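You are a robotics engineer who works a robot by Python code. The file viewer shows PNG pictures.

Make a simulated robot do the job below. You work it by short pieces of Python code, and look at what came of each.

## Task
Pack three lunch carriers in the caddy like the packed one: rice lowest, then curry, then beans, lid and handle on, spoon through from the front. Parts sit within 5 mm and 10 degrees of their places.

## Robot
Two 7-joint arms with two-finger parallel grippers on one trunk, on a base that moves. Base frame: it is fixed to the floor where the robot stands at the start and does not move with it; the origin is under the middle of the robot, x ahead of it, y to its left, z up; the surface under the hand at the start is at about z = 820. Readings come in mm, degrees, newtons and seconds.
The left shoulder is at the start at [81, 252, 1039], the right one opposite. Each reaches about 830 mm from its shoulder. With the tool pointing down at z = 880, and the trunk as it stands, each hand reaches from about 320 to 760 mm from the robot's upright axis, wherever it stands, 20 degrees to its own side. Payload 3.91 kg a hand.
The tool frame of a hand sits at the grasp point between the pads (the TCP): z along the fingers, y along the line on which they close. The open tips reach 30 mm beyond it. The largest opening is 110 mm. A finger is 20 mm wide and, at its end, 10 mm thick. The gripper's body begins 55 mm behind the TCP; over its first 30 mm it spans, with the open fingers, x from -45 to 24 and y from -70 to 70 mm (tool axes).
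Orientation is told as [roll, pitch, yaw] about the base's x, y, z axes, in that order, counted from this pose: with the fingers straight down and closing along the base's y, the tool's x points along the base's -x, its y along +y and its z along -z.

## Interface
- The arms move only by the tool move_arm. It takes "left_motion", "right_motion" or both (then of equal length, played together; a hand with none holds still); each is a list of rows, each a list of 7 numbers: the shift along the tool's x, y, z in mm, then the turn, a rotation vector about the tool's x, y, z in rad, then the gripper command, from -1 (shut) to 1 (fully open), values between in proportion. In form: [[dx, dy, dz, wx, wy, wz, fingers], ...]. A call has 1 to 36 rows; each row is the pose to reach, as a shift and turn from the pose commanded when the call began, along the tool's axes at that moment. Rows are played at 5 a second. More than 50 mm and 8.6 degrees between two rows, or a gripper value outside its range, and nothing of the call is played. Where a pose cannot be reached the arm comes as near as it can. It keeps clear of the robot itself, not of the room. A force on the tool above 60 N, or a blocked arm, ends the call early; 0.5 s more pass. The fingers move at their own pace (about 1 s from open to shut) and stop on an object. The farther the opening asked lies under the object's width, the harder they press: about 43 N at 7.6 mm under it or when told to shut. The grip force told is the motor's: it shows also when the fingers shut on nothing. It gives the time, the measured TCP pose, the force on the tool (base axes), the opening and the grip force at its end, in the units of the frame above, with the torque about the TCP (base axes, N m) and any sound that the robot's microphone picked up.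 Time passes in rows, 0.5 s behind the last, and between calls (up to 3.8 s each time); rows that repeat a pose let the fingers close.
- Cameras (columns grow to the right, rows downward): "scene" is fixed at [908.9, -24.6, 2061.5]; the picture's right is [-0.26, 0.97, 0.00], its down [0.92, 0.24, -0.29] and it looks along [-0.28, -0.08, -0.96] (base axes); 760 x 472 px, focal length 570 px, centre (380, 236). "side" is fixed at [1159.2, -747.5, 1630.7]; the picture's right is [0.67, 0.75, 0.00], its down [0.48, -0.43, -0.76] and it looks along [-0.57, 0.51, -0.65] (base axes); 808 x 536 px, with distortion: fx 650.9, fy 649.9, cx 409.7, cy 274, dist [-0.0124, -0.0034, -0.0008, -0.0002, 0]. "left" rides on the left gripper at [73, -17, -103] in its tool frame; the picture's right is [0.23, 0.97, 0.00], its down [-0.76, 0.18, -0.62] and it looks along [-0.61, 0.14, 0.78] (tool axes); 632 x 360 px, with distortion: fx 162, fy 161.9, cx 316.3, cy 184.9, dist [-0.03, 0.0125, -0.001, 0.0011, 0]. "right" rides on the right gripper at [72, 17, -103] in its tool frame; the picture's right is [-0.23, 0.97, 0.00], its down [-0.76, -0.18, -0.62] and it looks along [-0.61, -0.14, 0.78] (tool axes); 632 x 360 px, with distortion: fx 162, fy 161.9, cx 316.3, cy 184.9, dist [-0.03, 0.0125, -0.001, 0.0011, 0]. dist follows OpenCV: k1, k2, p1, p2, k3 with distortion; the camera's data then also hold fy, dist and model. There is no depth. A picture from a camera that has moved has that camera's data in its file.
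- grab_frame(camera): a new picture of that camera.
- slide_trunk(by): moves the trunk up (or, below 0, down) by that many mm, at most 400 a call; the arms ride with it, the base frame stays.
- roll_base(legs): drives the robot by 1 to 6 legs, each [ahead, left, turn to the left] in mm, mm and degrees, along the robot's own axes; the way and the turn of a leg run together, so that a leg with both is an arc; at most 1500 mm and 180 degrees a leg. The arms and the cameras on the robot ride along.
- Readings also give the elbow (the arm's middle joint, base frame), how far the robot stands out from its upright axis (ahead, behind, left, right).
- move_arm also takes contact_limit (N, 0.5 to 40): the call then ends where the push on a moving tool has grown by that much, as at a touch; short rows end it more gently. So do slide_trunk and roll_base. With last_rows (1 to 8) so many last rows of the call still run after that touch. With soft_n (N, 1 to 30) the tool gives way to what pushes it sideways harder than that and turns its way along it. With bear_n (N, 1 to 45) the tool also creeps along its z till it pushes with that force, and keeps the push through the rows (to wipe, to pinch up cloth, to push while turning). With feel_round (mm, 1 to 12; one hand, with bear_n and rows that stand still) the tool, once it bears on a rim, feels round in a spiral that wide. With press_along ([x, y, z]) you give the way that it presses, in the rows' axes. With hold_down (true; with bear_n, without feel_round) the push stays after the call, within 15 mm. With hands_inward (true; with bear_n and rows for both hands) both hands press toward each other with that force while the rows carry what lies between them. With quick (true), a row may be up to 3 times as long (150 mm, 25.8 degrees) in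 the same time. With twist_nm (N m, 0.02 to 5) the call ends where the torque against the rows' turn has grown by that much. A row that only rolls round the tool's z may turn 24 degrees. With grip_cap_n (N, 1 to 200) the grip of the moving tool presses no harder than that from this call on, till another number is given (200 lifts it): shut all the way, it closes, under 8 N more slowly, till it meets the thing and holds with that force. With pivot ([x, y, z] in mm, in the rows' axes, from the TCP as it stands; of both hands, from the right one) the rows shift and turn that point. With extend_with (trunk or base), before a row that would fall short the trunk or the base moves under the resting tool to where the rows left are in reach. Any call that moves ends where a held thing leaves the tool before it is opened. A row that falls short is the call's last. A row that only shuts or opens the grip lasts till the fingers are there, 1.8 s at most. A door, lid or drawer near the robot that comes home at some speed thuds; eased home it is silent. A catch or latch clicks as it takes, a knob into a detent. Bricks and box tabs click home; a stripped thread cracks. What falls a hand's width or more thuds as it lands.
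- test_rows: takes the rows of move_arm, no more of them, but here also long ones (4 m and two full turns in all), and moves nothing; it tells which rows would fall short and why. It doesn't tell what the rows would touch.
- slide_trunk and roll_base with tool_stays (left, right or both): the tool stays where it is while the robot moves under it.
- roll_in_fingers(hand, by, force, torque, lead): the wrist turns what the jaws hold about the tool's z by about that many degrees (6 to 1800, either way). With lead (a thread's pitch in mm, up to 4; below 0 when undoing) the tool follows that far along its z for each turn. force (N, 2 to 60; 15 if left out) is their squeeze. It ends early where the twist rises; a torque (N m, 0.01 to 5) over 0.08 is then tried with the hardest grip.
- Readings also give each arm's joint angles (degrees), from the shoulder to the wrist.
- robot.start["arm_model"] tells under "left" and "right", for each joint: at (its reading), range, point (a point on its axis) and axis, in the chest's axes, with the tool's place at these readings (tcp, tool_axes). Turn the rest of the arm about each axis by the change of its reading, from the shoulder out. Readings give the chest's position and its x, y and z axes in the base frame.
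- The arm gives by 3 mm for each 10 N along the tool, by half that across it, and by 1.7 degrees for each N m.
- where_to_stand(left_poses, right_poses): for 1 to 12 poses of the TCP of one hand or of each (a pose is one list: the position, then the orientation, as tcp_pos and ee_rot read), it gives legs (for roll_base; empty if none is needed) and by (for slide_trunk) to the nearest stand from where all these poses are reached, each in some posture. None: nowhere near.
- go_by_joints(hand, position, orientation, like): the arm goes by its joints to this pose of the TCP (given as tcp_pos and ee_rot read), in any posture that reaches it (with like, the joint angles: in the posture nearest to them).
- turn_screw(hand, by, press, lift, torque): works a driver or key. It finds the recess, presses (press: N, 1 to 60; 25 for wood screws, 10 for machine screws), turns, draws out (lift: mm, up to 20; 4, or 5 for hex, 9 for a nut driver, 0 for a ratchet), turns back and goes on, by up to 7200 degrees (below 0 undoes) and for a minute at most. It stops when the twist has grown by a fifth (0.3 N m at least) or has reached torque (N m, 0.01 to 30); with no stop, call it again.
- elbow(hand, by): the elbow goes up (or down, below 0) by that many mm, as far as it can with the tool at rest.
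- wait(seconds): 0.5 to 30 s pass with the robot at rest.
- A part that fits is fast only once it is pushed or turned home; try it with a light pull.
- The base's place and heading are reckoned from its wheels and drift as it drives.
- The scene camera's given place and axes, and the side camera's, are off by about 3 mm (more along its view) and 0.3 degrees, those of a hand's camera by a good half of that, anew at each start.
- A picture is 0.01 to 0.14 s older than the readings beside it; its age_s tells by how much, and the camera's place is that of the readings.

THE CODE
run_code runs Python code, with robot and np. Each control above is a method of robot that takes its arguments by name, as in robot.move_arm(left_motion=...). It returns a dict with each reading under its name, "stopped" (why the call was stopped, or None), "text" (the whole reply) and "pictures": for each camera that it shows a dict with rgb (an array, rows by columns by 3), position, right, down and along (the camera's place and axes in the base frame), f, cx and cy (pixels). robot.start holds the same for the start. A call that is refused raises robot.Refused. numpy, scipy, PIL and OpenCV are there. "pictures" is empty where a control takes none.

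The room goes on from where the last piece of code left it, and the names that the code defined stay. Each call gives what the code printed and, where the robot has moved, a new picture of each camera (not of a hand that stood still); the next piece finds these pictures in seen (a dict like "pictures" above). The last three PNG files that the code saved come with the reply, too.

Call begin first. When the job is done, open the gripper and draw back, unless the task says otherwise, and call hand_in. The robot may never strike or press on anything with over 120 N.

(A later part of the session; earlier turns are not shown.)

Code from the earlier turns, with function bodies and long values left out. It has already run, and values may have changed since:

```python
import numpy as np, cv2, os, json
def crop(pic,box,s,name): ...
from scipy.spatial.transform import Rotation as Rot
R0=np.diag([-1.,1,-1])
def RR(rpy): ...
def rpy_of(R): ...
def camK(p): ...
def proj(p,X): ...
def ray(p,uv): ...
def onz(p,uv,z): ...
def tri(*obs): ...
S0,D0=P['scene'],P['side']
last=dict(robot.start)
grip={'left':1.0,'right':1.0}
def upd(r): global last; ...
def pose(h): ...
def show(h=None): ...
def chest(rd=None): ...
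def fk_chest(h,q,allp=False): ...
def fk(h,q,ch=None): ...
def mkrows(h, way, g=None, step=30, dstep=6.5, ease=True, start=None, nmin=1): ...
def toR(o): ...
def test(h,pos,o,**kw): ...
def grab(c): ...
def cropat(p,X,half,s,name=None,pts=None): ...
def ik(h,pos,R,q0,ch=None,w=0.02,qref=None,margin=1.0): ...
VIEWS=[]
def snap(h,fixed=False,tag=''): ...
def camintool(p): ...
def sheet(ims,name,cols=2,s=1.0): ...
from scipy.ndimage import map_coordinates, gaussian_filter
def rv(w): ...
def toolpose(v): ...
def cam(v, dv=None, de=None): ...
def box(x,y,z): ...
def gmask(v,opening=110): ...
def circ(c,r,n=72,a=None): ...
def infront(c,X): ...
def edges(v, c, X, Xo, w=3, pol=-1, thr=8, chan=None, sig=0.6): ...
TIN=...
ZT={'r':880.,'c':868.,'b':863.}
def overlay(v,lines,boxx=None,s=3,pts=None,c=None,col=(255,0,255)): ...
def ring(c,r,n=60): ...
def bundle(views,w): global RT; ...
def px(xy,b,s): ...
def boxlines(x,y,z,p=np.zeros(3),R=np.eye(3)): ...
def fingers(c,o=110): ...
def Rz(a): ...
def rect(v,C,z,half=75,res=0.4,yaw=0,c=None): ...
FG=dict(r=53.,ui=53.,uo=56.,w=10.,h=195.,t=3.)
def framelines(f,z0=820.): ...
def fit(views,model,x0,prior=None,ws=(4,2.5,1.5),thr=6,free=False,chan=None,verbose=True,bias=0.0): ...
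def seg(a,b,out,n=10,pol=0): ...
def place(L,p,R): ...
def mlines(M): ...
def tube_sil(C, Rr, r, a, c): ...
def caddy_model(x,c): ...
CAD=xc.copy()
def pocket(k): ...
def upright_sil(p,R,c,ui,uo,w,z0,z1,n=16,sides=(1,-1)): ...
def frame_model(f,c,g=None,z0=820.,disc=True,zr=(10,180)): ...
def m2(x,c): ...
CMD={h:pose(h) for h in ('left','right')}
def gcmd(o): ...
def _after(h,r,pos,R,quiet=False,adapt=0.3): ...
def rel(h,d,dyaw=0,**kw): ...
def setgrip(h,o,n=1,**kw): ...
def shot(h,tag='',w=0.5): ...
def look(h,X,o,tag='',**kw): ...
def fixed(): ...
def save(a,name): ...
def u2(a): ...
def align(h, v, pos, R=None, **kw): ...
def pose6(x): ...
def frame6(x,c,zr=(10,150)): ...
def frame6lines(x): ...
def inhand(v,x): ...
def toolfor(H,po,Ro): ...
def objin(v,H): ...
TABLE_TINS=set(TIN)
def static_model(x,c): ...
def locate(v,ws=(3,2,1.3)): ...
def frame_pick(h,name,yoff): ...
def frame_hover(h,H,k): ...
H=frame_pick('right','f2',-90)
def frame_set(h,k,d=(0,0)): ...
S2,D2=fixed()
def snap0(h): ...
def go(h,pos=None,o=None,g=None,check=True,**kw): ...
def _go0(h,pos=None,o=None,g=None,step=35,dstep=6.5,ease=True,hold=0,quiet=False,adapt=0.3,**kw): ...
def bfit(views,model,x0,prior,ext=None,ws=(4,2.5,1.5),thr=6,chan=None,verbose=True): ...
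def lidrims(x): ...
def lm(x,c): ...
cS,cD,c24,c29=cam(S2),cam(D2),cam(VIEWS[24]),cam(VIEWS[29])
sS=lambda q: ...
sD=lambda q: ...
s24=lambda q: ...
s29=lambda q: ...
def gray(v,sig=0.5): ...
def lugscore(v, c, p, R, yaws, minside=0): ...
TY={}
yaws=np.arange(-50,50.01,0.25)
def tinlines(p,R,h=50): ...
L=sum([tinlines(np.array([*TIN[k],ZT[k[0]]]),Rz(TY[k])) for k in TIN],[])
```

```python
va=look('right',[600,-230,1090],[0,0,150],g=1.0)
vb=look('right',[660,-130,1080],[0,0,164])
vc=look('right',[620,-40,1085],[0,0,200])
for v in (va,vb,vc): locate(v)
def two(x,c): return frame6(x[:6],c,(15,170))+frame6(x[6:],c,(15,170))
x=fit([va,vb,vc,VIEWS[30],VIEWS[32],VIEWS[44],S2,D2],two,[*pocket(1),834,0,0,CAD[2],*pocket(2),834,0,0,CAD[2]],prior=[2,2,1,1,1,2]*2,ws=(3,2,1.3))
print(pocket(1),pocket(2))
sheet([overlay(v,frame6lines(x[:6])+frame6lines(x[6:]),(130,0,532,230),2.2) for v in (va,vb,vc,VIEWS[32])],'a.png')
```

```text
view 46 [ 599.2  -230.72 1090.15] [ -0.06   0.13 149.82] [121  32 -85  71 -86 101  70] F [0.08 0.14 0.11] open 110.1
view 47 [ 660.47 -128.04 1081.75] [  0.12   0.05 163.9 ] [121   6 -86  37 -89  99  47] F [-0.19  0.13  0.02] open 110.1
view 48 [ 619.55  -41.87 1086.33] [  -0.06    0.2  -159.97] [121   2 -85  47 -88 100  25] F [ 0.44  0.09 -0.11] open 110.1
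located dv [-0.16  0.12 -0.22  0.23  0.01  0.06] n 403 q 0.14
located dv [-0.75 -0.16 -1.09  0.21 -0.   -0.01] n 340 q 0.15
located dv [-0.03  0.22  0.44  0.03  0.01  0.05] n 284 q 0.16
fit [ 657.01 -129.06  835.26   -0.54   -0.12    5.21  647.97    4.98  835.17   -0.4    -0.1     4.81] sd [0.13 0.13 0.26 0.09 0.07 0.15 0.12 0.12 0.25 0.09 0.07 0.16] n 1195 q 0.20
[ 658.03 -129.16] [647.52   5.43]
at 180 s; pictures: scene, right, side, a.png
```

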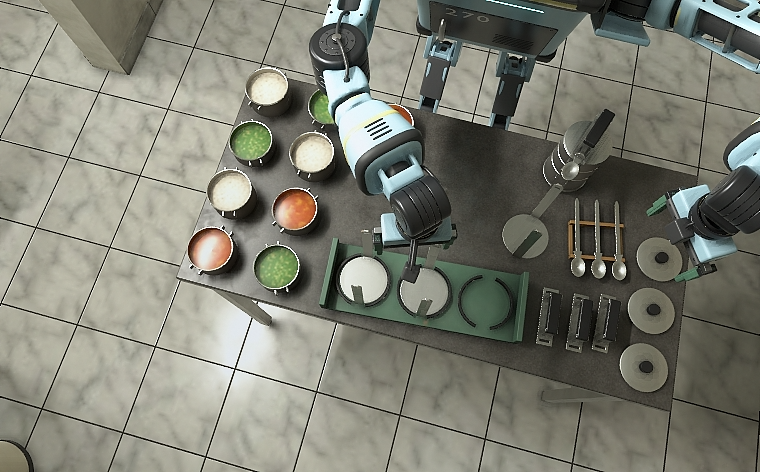

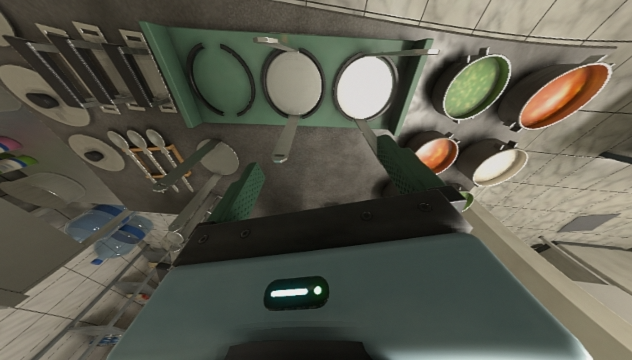

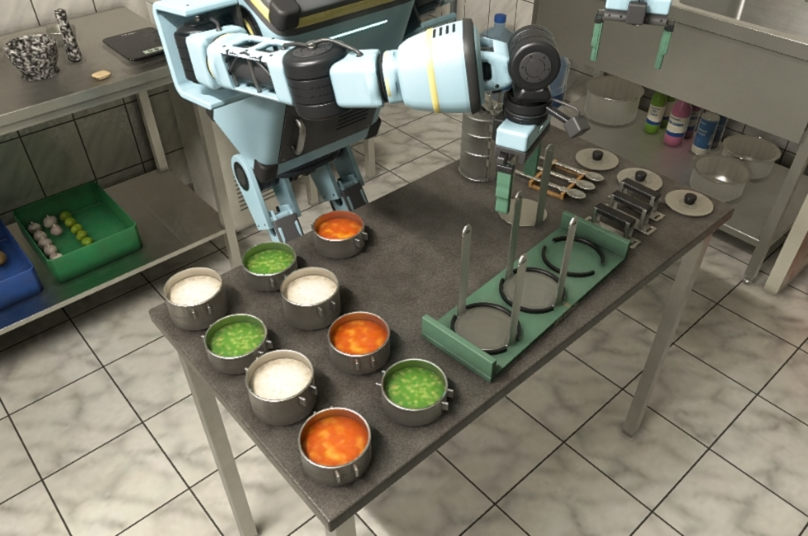

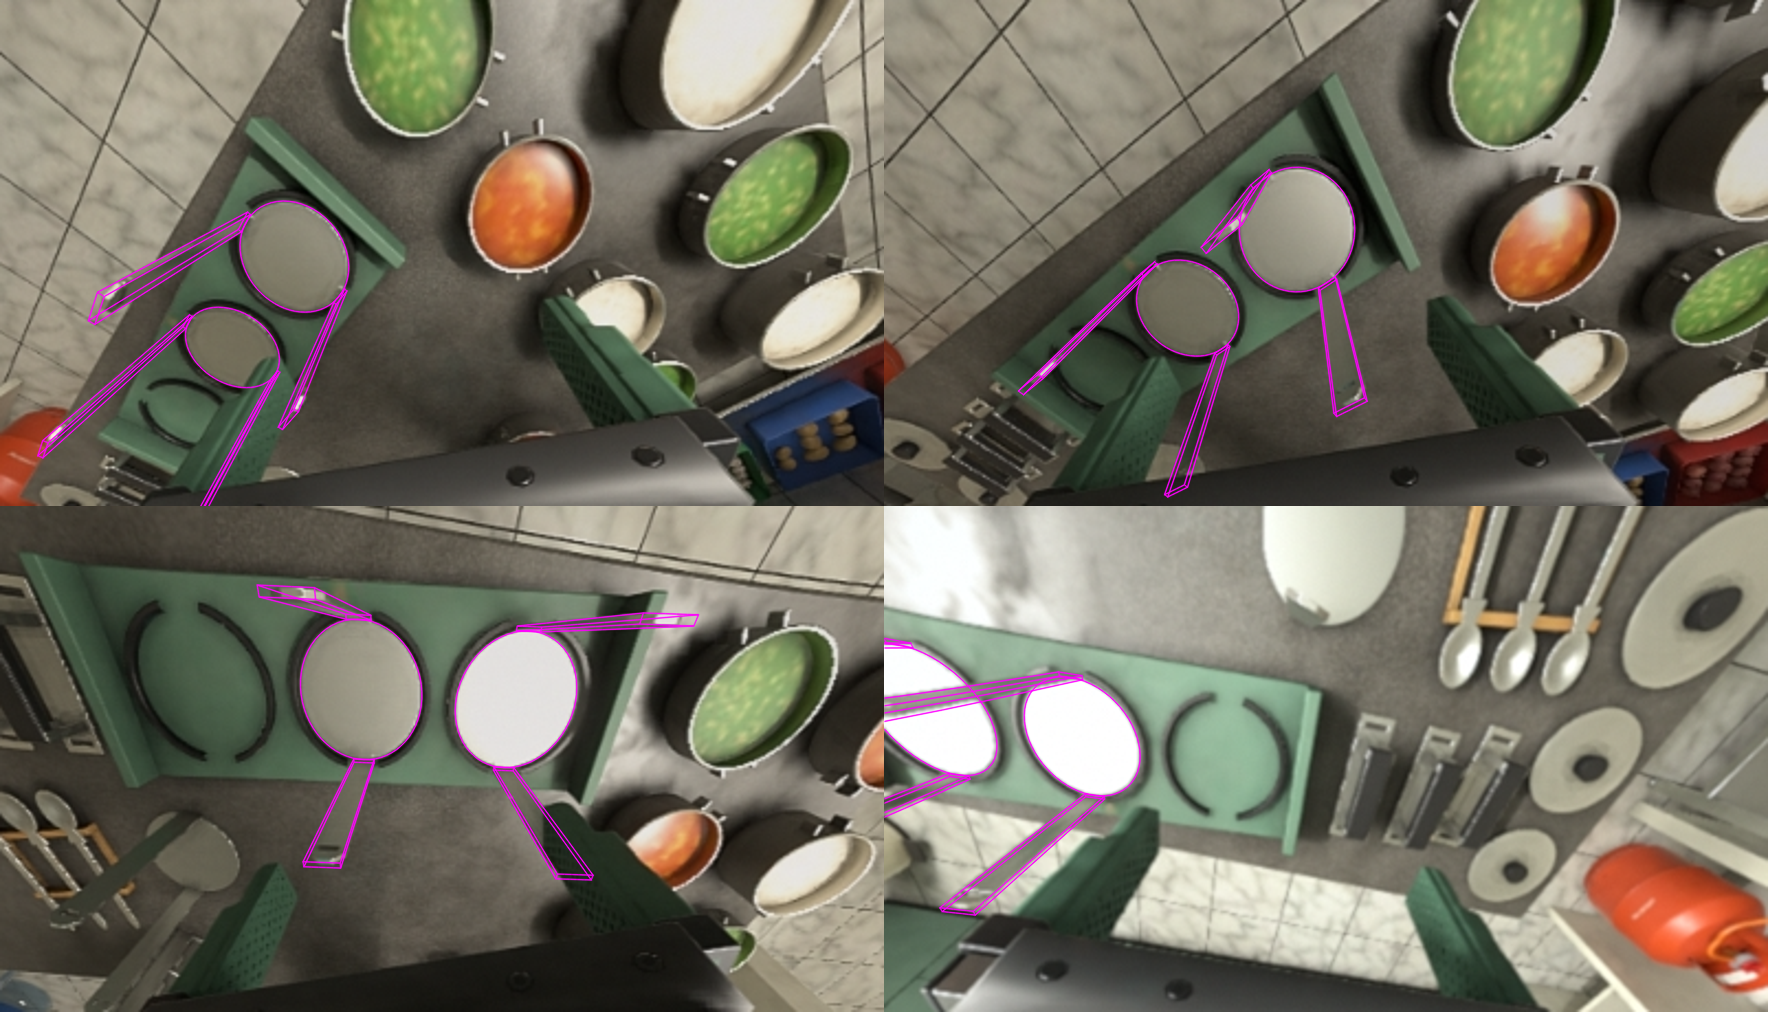

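```python
def caddy_part(c,full=(3,)):
    M=caddy_model(CAD,c);L=M[12:]
    for k in full: L+=M[4*(k-1):4*k]
    return L
def tins_part(c):
    L=[]
    for k in sorted(TABLE_TINS):
        C=[*TIN[k],ZT[k[0]]]
        if np.linalg.norm(c['position']-C)<420: L.append((circ(C,50.3,48),circ(C,51.3,48),-1))
    return L
vs=[va,vb,vc,VIEWS[30],VIEWS[23],VIEWS[32],VIEWS[44],VIEWS[35],S2,D2]
x=bfit(vs,lambda x,c:two(x,c)+caddy_part(c)+tins_part(c),x,[2,2,1,1,1,2]*2,ws=(2,1.3))
print(np.array([v['dv'] for v in vs[:-2]]))
def planeview(v,p,R,ylim,zlim,xpl,res=0.1,c=None):
    # rectified picture of the plane x=xpl of a part frame
    c=c or cam(v);ys=np.arange(ylim[0],ylim[1],res);zs=np.arange(zlim[1],zlim[0],-res)
    Y,Z=np.meshgrid(ys,zs);X=np.c_[np.full(Y.size,xpl),Y.ravel(),Z.ravel()]@R.T+p
    uv=proj(c,X).astype(np.float32);a=cv2.remap(v['rgb'],uv[:,0].reshape(Y.shape),uv[:,1].reshape(Y.shape),cv2.INTER_CUBIC).copy()
    for z in range(int(np.ceil(zlim[0]/5))*5,int(zlim[1]),5):
        r=int((zlim[1]-z)/res);cv2.line(a,(0,r),(12,r),(255,255,0),1);cv2.putText(a,str(z),(14,r+4),0,0.4,(255,255,0),1)
    for y in range(int(np.ceil(ylim[0]/5))*5,int(ylim[1]),5):
        k=int((y-ylim[0])/res);cv2.line(a,(k,0),(k,12 if y else 25),(255,255,0),1)
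    return a
ims=[]
for i in (20,21,27,29):
    v=VIEWS[i];xx=fit([v],frame6,objin(v,H),prior=[2,2,1,1,1,1],ws=(3,2,1.5),verbose=False);ims.append(planeview(v,*pose6(xx),(-18,18),(160,205),52))
sheet(ims,'a.png',4)
```

```text
w 2 q 0.22 2867 [ 657.04 -128.68  835.19   -0.41   -0.22    5.22  648.      5.15  835.36   -0.43   -0.1     4.85] 
w 1.3 q 0.15 2728 [ 657.03 -128.66  835.14   -0.4    -0.23    5.25  647.95    5.19  835.22   -0.41   -0.09    4.85] 
[[-0.3   0.41  0.14  0.21 -0.02  0.1 ]
 [-0.79  0.   -0.85  0.2  -0.   -0.02]
 [-0.38  0.58 -0.01  0.01 -0.03  0.01]
 [ 0.43  0.43  0.2  -0.02  0.01  0.08]
 [ 0.35  0.05  0.1  -0.09  0.03  0.01]
 [ 0.82  0.4   0.39 -0.02 -0.04  0.09]
 [ 0.25 -0.57  0.04  0.06 -0.14 -0.01]
 [ 0.3   0.27 -0.42  0.05 -0.02  0.05]]
at 180 s; pictures: a.png
```

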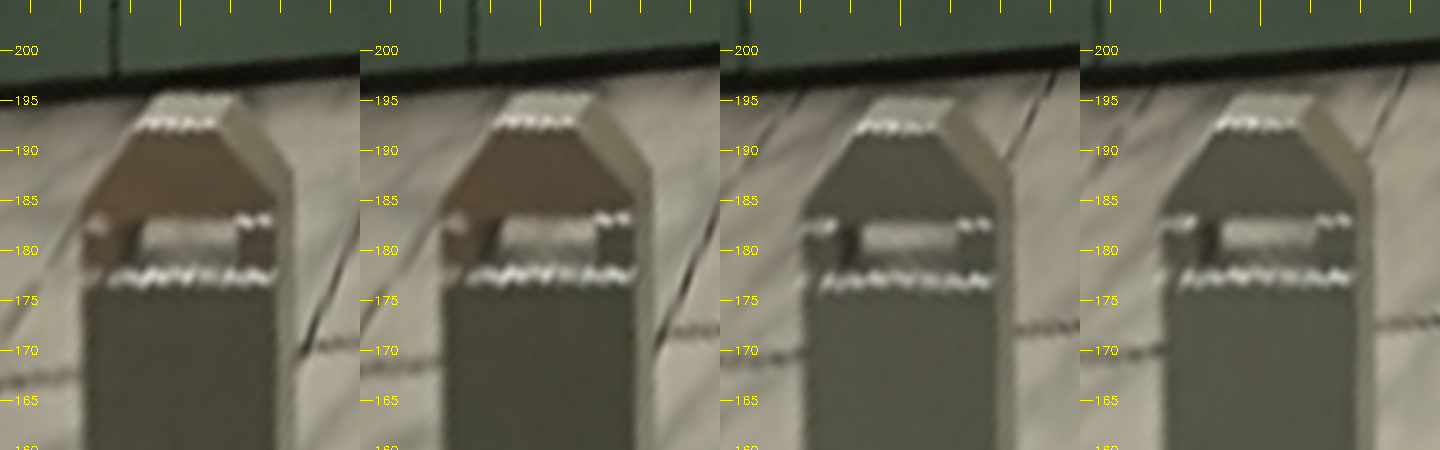

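```python
FG['h']=192.5
x2=fit([VIEWS[i] for i in (11,12,13,14,15,24,25)]+[S0,D0],lambda x,c:frame6(x,c,(15,170)),[429.5,-5.6,820,0,0,0.5],prior=[2,2,1,1,1,2],ws=(2,1.3))
x3=fit([VIEWS[i] for i in (11,14,32,34,35,44,45)]+[S2,D2],lambda x,c:frame6(x,c,(15,170)),[461.1,198.3,820,0,0,-11.5],prior=[2,2,1,1,1,2],ws=(2,1.3))
xx=fit([S2,D2],two,x,prior=[2,2,1,1,1,2]*2,ws=(2,1.3))
xx=fit([S0,D0],lambda x,c:two(x,c),[429.5,-5.6,820,0,0,0.5,461.1,198.3,820,0,0,-11.5],prior=[2,2,1,1,1,2]*2,ws=(2,1.3))
ims=[]
for v in (vb,vc):
    for xx in (x[:6],x[6:]): ims.append(planeview(v,*pose6(xx),(-22,22),(0,205),-52,res=0.22))
ims+= [planeview(VIEWS[14],*pose6(x2),(-22,22),(0,205),-52,res=0.22),planeview(VIEWS[32],*pose6(x[6:]),(-22,22),(0,205),52,res=0.22)]
for a in ims:
    for y in (-10,10): cv2.line(a,(int((y+22)/.22),0),(int((y+22)/.22),930),(255,0,255),1)
sheet(ims,'a.png',6)
```

```text
fit [429.67  -5.79 820.49  -0.08  -0.18   0.48] sd [0.14 0.11 0.28 0.08 0.09 0.14] n 635 q 0.15
fit [461.2  197.9  820.14  -0.1   -0.18 -12.31] sd [0.15 0.11 0.26 0.07 0.09 0.09] n 733 q 0.16
fit [ 657.03 -128.51  834.9    -0.34   -0.31    5.29  647.92    5.72  834.93   -0.59   -0.43    5.01] sd [0.32 0.25 0.5  0.15 0.2  0.21 0.32 0.26 0.55 0.18 0.23 0.21] n 330 q 0.15
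fit [429.38  -5.3  819.83  -0.3   -0.43   0.65 460.89 198.61 819.59  -0.54  -0.71 -11.92] sd [0.41 0.26 0.58 0.16 0.27 0.2  0.4  0.33 0.58 0.19 0.32 0.19] n 360 q 0.15
at 180 s; pictures: a.png
```

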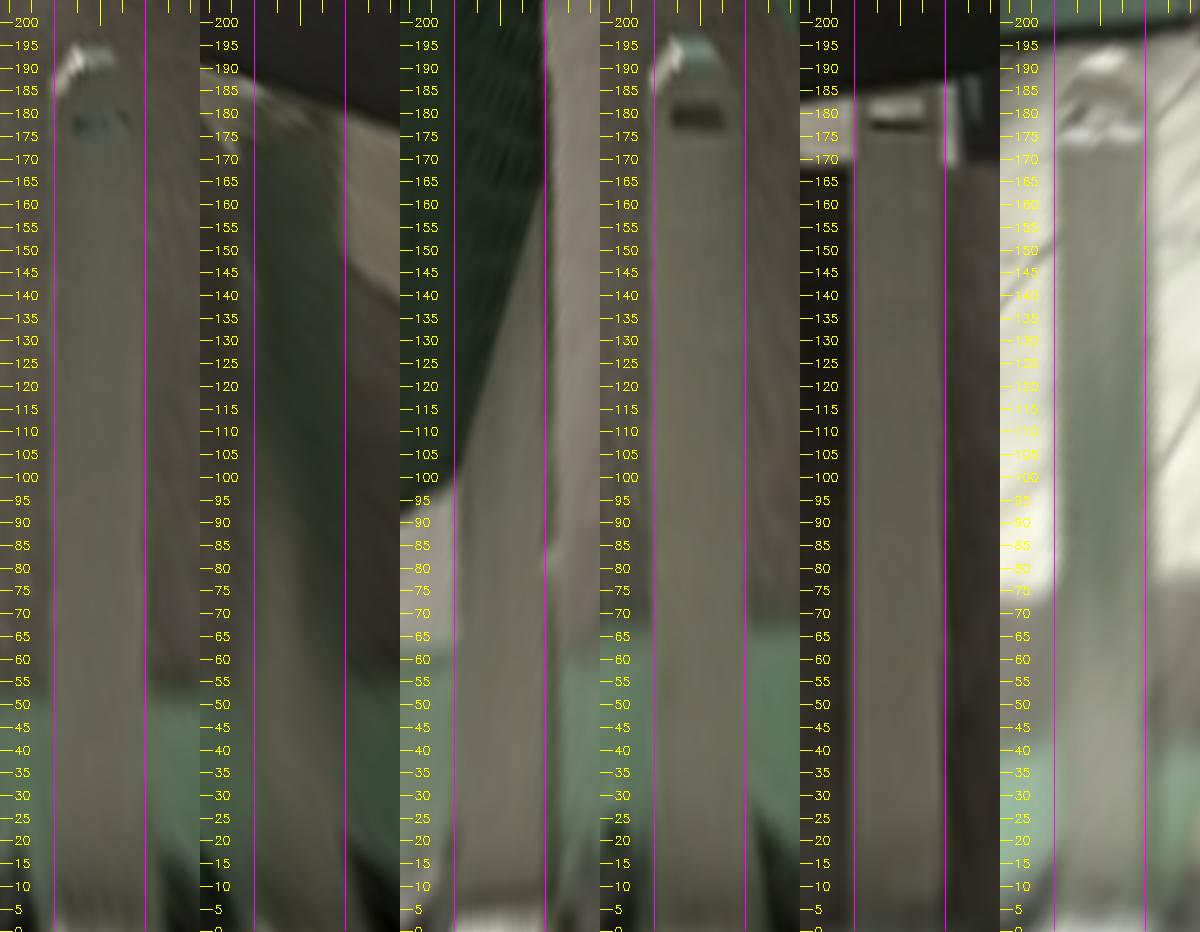

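```python
FP={1:[657.3,-128.4,5.1],2:[648.1,5.5,4.8]}   # frame centres in the caddy and yaw
ZF=834.3
def gentle(h,pos=None,o=None,vmax=16,wmax=3.0,nmin=4,check=True,**kw):
    p0,Rc=CMD[h];pos=p0 if pos is None else np.array(pos,float);R=Rc if o is None else toR(o)
    w=Rot.from_matrix(Rc.T@R).as_rotvec()
    n=max(nmin,int(np.ceil(1.57*max(np.linalg.norm(pos-p0)/vmax,np.degrees(np.linalg.norm(w))/wmax))))
    if n>36:
        k=int(np.ceil(n/36))
        for i in range(1,k+1): r=gentle(h,p0+(pos-p0)*i/k,Rc@rv(w*i/k),vmax,wmax,nmin,check,**kw)
        return r
    rows=[]
    for i in range(1,n+1):
        s=(1-np.cos(np.pi*i/n))/2;rows.append([float(a) for a in [*(Rc.T@(pos-p0)*s),*(w*s),grip[h]]])
    if check and np.linalg.norm(pos-p0)>25:
        t=robot.test_rows(**{h+'_motion':rows})['text']
        if 'every row is in reach' not in t: raise RuntimeError('reach: '+t)
    r=upd(robot.move_arm(**{h+'_motion':rows},**kw));r['ok']=_after(h,r,pos,R,adapt=0.15 if np.linalg.norm(pos-p0)>60 else 0)
    for ln in r['text'].split('\n'):
        if 'sound' in ln.lower() or 'heard' in ln.lower(): print('>>',ln)
    if not r['ok'] and 'contact_limit' not in kw: raise RuntimeError('move fell short '+str(r.get('stopped')))
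    return r
def rim6(x,c):
    p,R=pose6([*x[:5],0]);return place([(circ([0,0,0],50.3,90),circ([0,0,0],51.3,90),-1)],p,R)
def fit_tin(v,x0,prior=(3,3,.5,.3,.3),ws=(5,3,1.5),span=6,verbose=True):
    x=fit([v],rim6,x0[:5],prior=prior,ws=ws,thr=10,chan=[.2,.3,.5],verbose=False);n,q=fit.n,fit.q
    p,R=pose6([*x,0]);ys=x0[5]+np.arange(-span,span+.01,0.1);s=lugscore(v,cam(v),p,R,ys)
    yaw=ys[s.sum(1).argmax()]
    if verbose: print('tin',x,'n',n,'q %.2f'%q,'yaw %.1f'%yaw,'score',s.max(0).round(),ys[s.argmax(0)])
    fit_tin.n=n;fit_tin.score=s.sum(1).max()
    return np.r_[x[:3],Rot.from_matrix(R@Rz(yaw)).as_euler('xyz',degrees=True)]
def tin6lines(x): return tinlines(*pose6(x))
DY=160.
def tin_approach(k,depth=25):
    h='right';zr=ZT[k[0]];C=np.array(TIN[k])
    v=look(h,[*C,zr+62],[0,0,TY[k]+DY],g=1.0)
    x=fit_tin(v,[*C,zr,0,0,TY[k]]);save(overlay(v,tin6lines(x),(170,0,470,230),3),'a.png')
    assert fit_tin.n>40 and np.linalg.norm(x[:2]-C)<4 and abs(x[5]-TY[k])<2.5,'tin not where expected'
    yaw=(x[5]+TY[k])/2
    align(h,v,[*x[:2],zr+36],[0,0,yaw+DY],step=15)
    v=shot(h);x=fit_tin(v,[*x[:2],zr,0,0,yaw])
    r=align(h,v,[*x[:2],zr+36]);r=rel(h,[0,0,-6-depth],step=5,ease=False,contact_limit=4)
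    assert r['ok'],'touched'
    v=shot(h);x=fit_tin(v,[*x[:2],zr,0,0,yaw]);print('tool - tin',cam(v)['tool'][0]-x[:3])
    save(overlay(v,tin6lines(x),(170,30,470,260),3),'b.png')
    return v,x
go('right',[560,-250,1095],[0,0,180]);go('right',[330,-440,1010],[0,0,150])
v,x=tin_approach('rice1')
```

```text
view 49 [ 278.87 -469.11  944.65] [  0.16   0.01 145.09] [105 106 -90 132 -94  82  62] F [-0.06  0.12 -0.02] open 110.1
tin [ 278.82 -468.    883.1     0.24    0.02] n 64 q 0.15 yaw -16.4 score [115. 128.  -0.   2.] [-16.5 -16.2 -21.  -19.5]
align by [ -0.04   1.1  -26.2 ] [ 0.13 -0.09 -0.79]
view 50 [ 278.9  -468.28  917.73] [  0.14   0.07 144.65] [102 104 -94 132 -98  78  63] F [-0.21 -0.28  0.07] open 110.1
tin [ 278.85 -468.61  882.65    0.05   -0.02] n 62 q 0.11 yaw -16.4 score [101. 117.   5.   3.] [-16.7 -16.2  -9.7 -19. ]
align by [-0.05 -0.33  0.72] [0. 0. 0.]
view 51 [ 279.64 -468.63  886.68] [  0.12   0.01 144.1 ] [  99  103  -97  130 -101   72   65] F [0.   0.2  0.25] open 110.1
tin [ 279.34 -467.89  882.72    0.     -0.07] n 34 q 0.09 yaw -16.7 score [101. 111.   0.   0.] [-16.9 -16.5 -21.7 -21.7]
tool - tin [ 0.3  -0.74  3.96]
at 192 s; pictures: scene, right, side, a.png, b.png
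```

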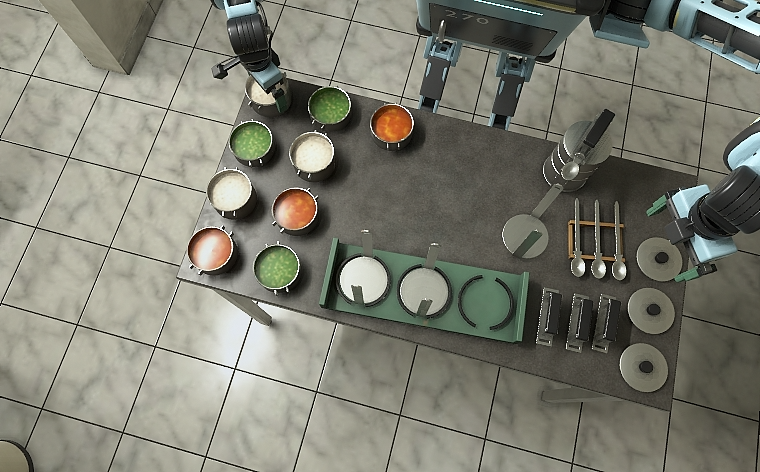

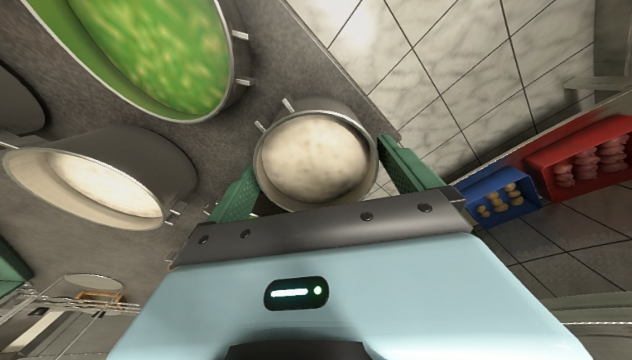

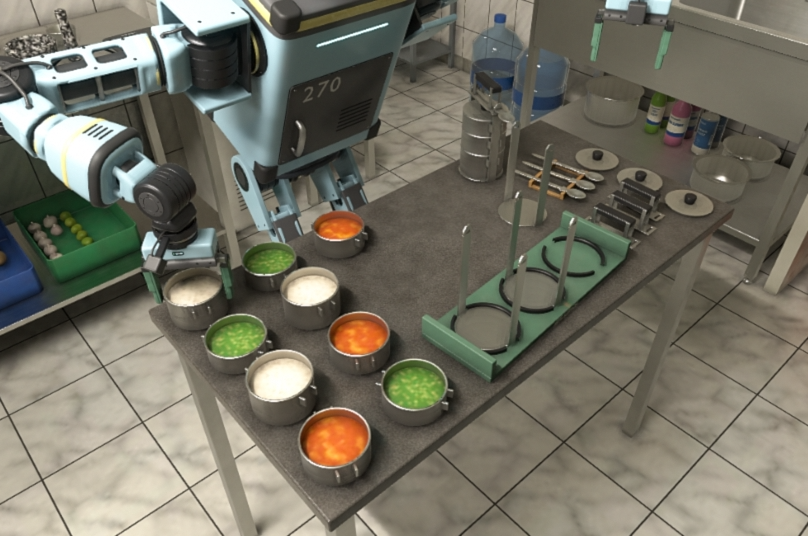

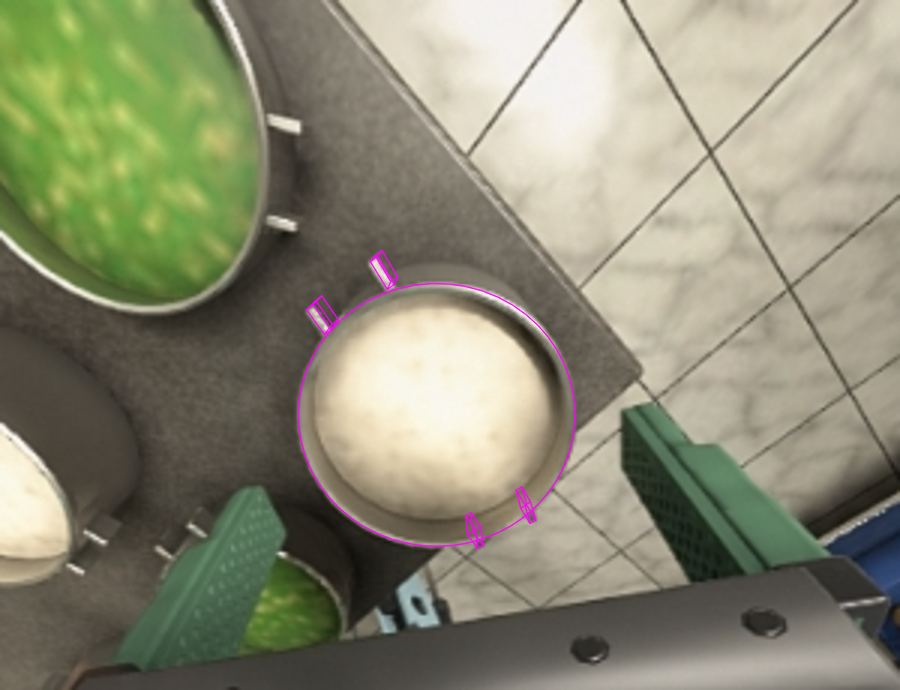

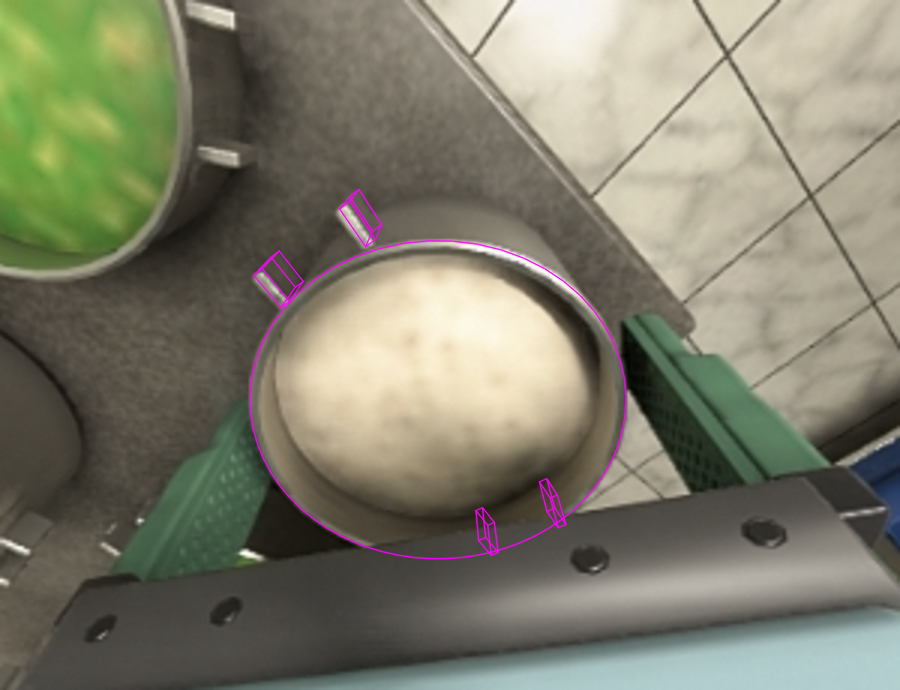

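```python
for k in ('rice2','rice3','cur2','cur3','bean2','bean3'):
    C=np.array([*TIN[k],ZT[k[0]]]);res=[]
    for dz in np.arange(-9,3.1,1):
        ys=TY[k]+np.arange(-4,4.01,0.25);tot=0
        for v in VIEWS[:19]:
            c=cam(v)
            if np.linalg.norm(c['position']-C)<330: tot=tot+lugscore(v,c,C+[0,0,dz],np.eye(3),ys).sum(1)
        res.append((int(7-dz),int(tot.max()),float(ys[tot.argmax()])))
    print(k,res)
```

```text
rice2 [(16, -237, 0.0), (15, -173, -2.25), (14, 11, -2.25), (13, 235, -2.5), (12, 512, -2.5), (11, 782, -2.75), (10, 1066, -3.0), (9, 1293, -3.25), (8, 1395, -3.5), (7, 1334, -3.75), (6, 1175, -3.75), (5, 934, -4.0), (4, 654, -4.25)]
rice3 [(16, -450, 12.75), (15, -499, 18.5), (14, -448, 17.75), (13, -153, 17.0), (12, 281, 17.0), (11, 738, 16.75), (10, 1134, 16.75), (9, 1412, 16.75), (8, 1559, 16.75), (7, 1559, 16.75), (6, 1425, 17.0), (5, 1221, 17.0), (4, 1005, 17.25)]
cur2 [(16, -260, -26.75), (15, -191, -27.75), (14, -14, -28.0), (13, 262, -27.75), (12, 611, -27.75), (11, 979, -27.75), (10, 1401, -28.0), (9, 1852, -28.25), (8, 2157, -28.25), (7, 2129, -28.25), (6, 1707, -28.25), (5, 1116, -28.0), (4, 550, -28.5)]
cur3 [(16, -167, -15.5), (15, -140, -17.0), (14, -46, -17.75), (13, 123, -18.5), (12, 323, -18.75), (11, 525, -19.0), (10, 689, -19.0), (9, 794, -19.0), (8, 851, -19.25), (7, 856, -19.5), (6, 820, -19.75), (5, 756, -19.75), (4, 663, -20.0)]
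bean2 [(16, 392, 28.75), (15, 539, 28.75), (14, 727, 28.75), (13, 966, 28.75), (12, 1245, 29.0), (11, 1533, 29.0), (10, 1786, 28.75), (9, 1966, 28.75), (8, 2050, 28.75), (7, 2035, 28.75), (6, 1941, 28.75), (5, 1778, 28.75), (4, 1562, 28.75)]
bean3 [(16, 96, 27.75), (15, 66, 27.75), (14, 87, 27.5), (13, 140, 27.75), (12, 249, 27.75), (11, 432, 28.0), (10, 687, 28.0), (9, 940, 28.0), (8, 1112, 28.25), (7, 1132, 28.25), (6, 1049, 28.25), (5, 895, 28.5), (4, 646, 28.5)]
at 192 s; pictures: none, as the robot has not moved
```

```python
_lugscore=lugscore
def lugscore(v,c,p,R,yaws): return _lugscore(v,c,p-R[:,2]*0.8,R,yaws)
def tin_grab(k,v,x,lift=30):
    h='right';p=cam(v)['tool'][0];d=x[:2]-p[:2]
    if np.linalg.norm(d)>0.8: rel(h,[*d,0])
    setgrip(h,104);setgrip(h,0,2,grip_cap_n=20);show(h);setgrip(h,0,2,grip_cap_n=200);show(h)
    TABLE_TINS.discard(k)
    gentle(h,CMD[h][0]+[0,0,lift],vmax=6)
    v=shot(h);p=cam(v)['tool'][0]
    x=fit_tin(v,[p[0],p[1],p[2]-4.5,0,0,x[5]],prior=(3,3,1.5,1,1));save(overlay(v,tin6lines(x),(170,30,470,260),3),'a.png')
    H=inhand(v,x);print('H',H[0],Rot.from_matrix(H[1]@R0).as_euler('xyz',degrees=True));show(h)
    return H
H=tin_grab('rice1',v,x)
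```

```text
>> heard: thud
right pos [ 214.2 -722.   886.1] rot [ -0.1  -0.1 144.2] F [-0.5 -0.5  0.3] T [-0.02, -0.03, 0.03] open 0.1 gf 0.0 q [100, 111, -99, 88, -84, 69, 11]
right pos [ 214.2 -722.   886.1] rot [ -0.1  -0.1 144.2] F [ 0.1  0.6 -0.3] T [0.01, 0.01, 0.01] open 0.1 gf 0.1 q [100, 111, -99, 88, -84, 69, 11]
view 52 [ 211.94 -723.19  917.06] [ -0.04  -0.09 144.18] [102 113 -94  89 -85  74  11] F [-0.09 -0.13  0.08] open 0.1
tin [ 209.63 -723.52  912.44   -0.02   -0.04] n 4 q 0.16 yaw -16.2 score [-2. 28.  0.  0.] [-12.8 -16.3 -22.7 -22.7]
H [-1.68  1.62  4.61] [  0.08  -0.12 160.38]
right pos [ 211.8 -723.   917.6] rot [ -0.1  -0.1 144.2] F [ 0.2 -0.7 -0.4] T [0.0, -0.01, 0.0] open 0.1 gf 0.1 q [102, 113, -94, 89, -85, 74, 11]
at 205 s; pictures: scene, right, side, a.png
```

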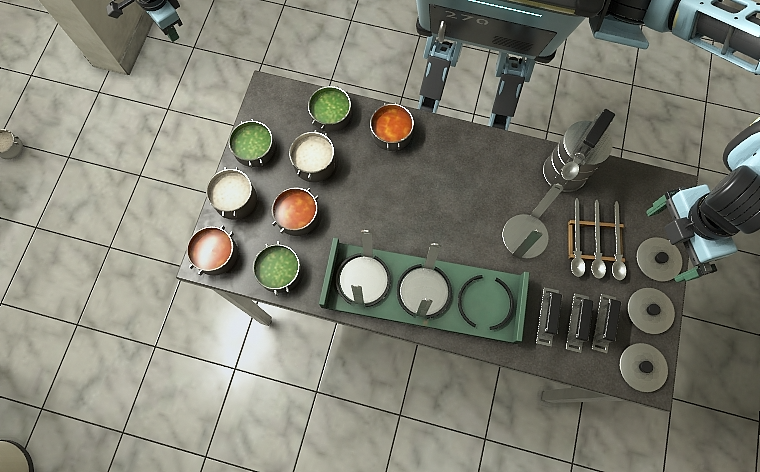

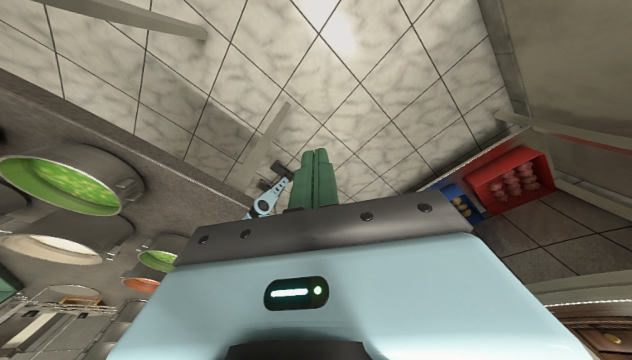

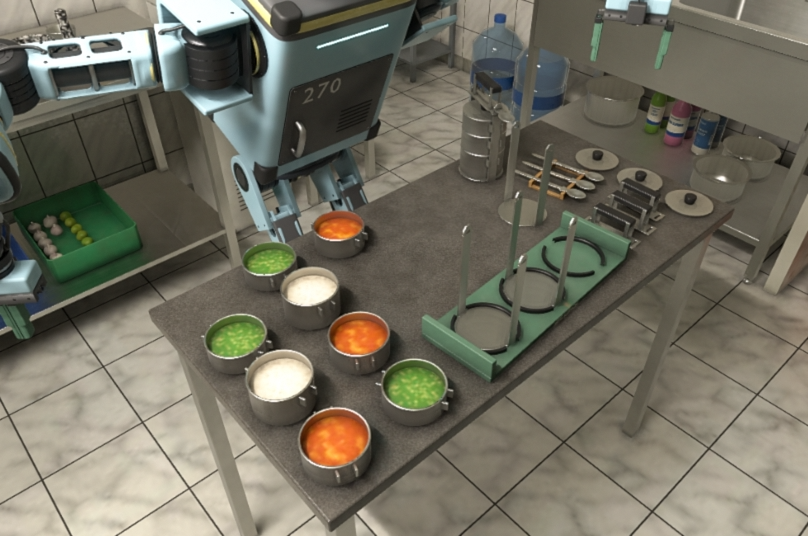

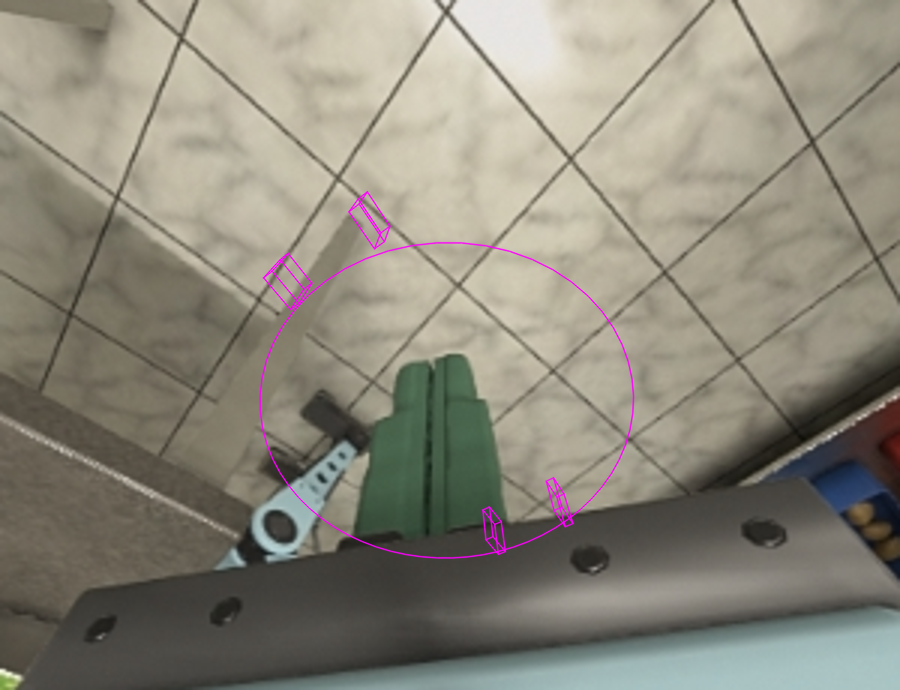

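```python
def fresh(h,v):
    assert v['cam']==h and np.linalg.norm(v['tcp']-np.array(last[h+'_tcp_pos']))<4, 'stale view'
def nudge(h,d,dyaw=0,lim=6,**kw):
    d=np.array(d,float);assert np.linalg.norm(d[:2])<=lim and abs(dyaw)<=4,'correction too large %s'%d
    return rel(h,d,dyaw,**kw)
def align(h,v,pos,R=None,lim=8,**kw):
    fresh(h,v)
    p,Rv=cam(v)['tool'];pc,Rc=CMD[h];d=np.array(pos,float)-p
    Rn=Rc if R is None else toR(R)@Rv.T@Rc
    w=np.degrees(Rot.from_matrix(Rn@Rc.T).as_rotvec());print('align by',d,w)
    assert np.linalg.norm(d[:2])<=lim and np.linalg.norm(w)<5,'correction too large'
    kw.setdefault('adapt',0)
    return go(h,pc+d,Rn,**kw)
S3,D3=fixed()
print(onz(cam(S3),(5,140),64),onz(cam(S3),(10,148),0))
vfl=shot('right')
save(overlay(S3,[],(0,90,100,200),9),'a.png');save(overlay(vfl,[],None,2.5),'b.png')
print(last['text'])
```

```text
[  326.06 -1674.96    64.  ] [  334.21 -1693.39     0.  ]
view 53 [ 212.02 -723.15  917.05] [ -0.04  -0.08 144.18] [102 113 -94  89 -85  74  11] F [ 0.07 -0.26  0.23] open 0.1
t: 205.1
left_tcp_pos: [521.9, 380.1, 1150.5]
left_ee_rot: [0.2, -0.3, -60.2]
left_ft_force: [0.6, 0.5, 0.4]
left_mean force: [0.35, 0.11, 0.28]
left_ft_torque: [-0.02, -0.01, -0.01]
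left_opening: 110.0
left_grasp_force: 0.0
left_joint angles: [150.7, 52.9, -115.0, 85.0, 110.9, -97.1, -31.4]
left_elbow: [240.9, 502.0, 1293.4]
right_tcp_pos: [211.9, -723.0, 917.6]
right_ee_rot: [-0.1, -0.1, 144.2]
right_ft_force: [0.0, 0.1, -0.2]
right_mean force: [0.07, -0.26, 0.23]
right_ft_torque: [-0.04, 0.0, 0.03]
right_opening: 0.1
right_grasp_force: 0.0
right_joint angles: [101.5, 112.8, -94.5, 88.6, -84.6, 74.5, 10.7]
right_elbow: [-47.2, -571.7, 1185.7]
trunk travel left (down, up): [-430.0, 85.0]
robot x, y, heading: [-0.5, -1.0, 0.1]
stands out: [588.0, 280.0, 576.0, 806.0]
chest position: [38.1, -0.1, 1174.7]
chest axes: [[0.9156, 0.0, -0.4022], [0.0, 1.0, 0.0], [0.4022, 0.0, 0.9156]]
at 205 s; pictures: scene, side, a.png, b.png
```

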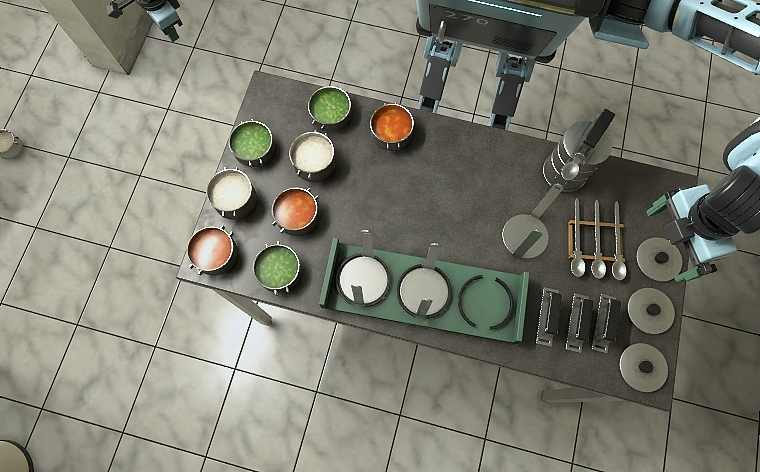

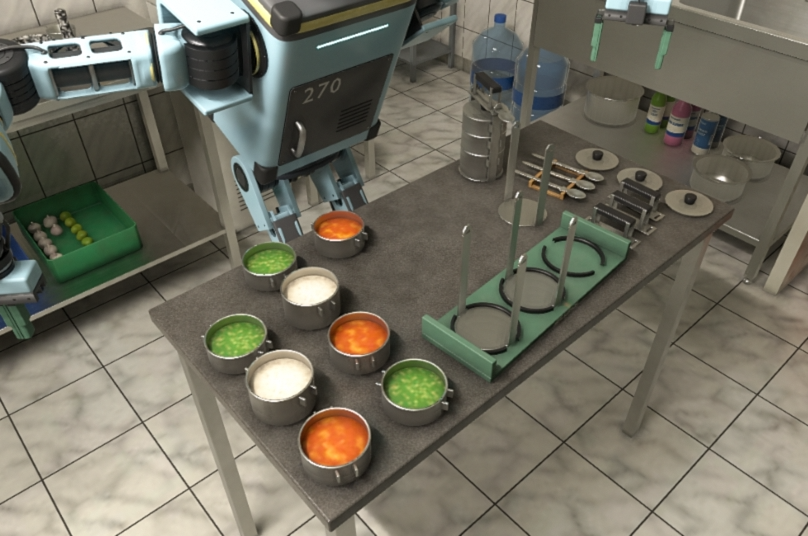

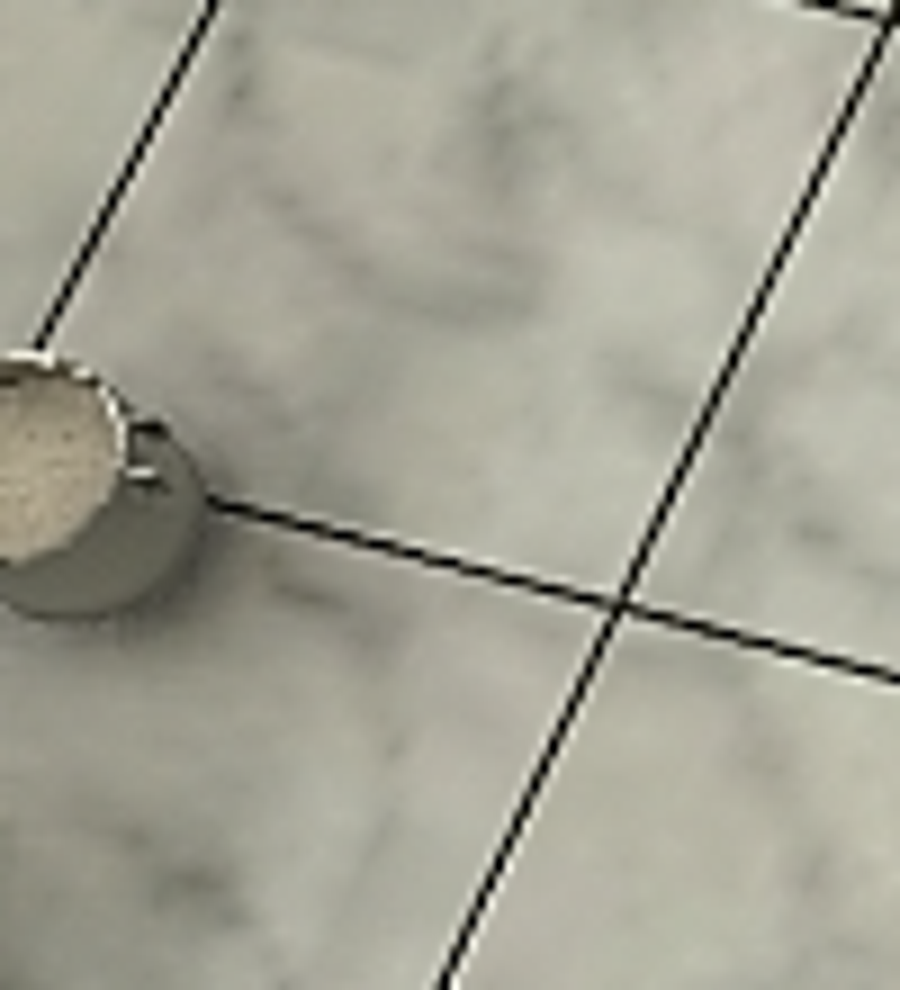

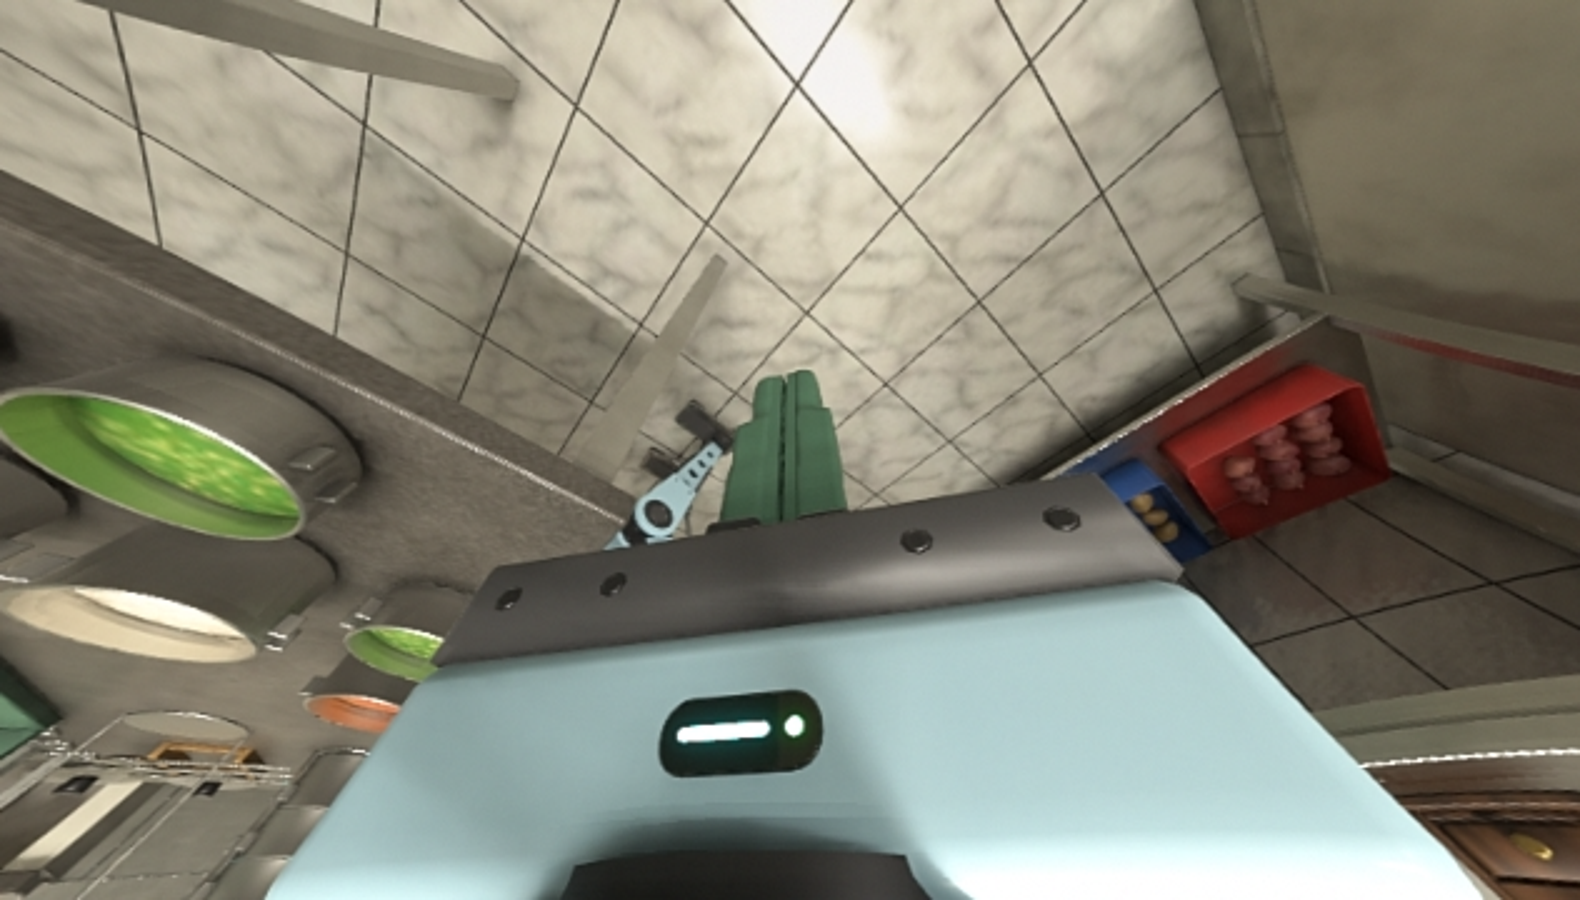

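```python
cS=cam(S3)
print('pillar foot',onz(cS,[(128,73),(95,67),(162,3)],0))
print('bin',onz(cS,[(30,472)],300))
print(robot.where_to_stand(right_poses=[[328,-1690,70,0,0,90],[328,-1690,200,0,0,90]])['text'])
print(robot.where_to_stand(right_poses=[[328,-1690,70,0,0,0]])['text'])
go('right',[330,-720,1050],[0,0,200],g=1.0)
go('right',[400,-700,1050],[0,0,270])
Rl=Rot.from_euler('x',-45,degrees=True).as_matrix()@RR([0,0,270])
go('right',[420,-780,1080],Rl)
vr1=shot('right');save(overlay(vr1,[],None,2.8),'a.png')
```

```text
pillar foot [[ -103.19 -1371.44     0.  ]
 [  -94.46 -1514.54     0.  ]
 [ -462.68 -1361.5      0.  ]]
bin [1337.32 -947.31  300.  ]
legs: [[225.0, -1200.0, 0.0]]
by: -400.0
legs: [[225.0, -1200.0, 0.0], [0.0, 0.0, -15.0]]
by: -400.0
view 54 [ 420.5  -780.9  1080.16] [  0.14 -44.7  -90.1 ] [ 101   83  -68   76 -138   91 -102] F [-0.03  0.06  0.73] open 109.9
at 214 s; pictures: scene, right, side, a.png
```

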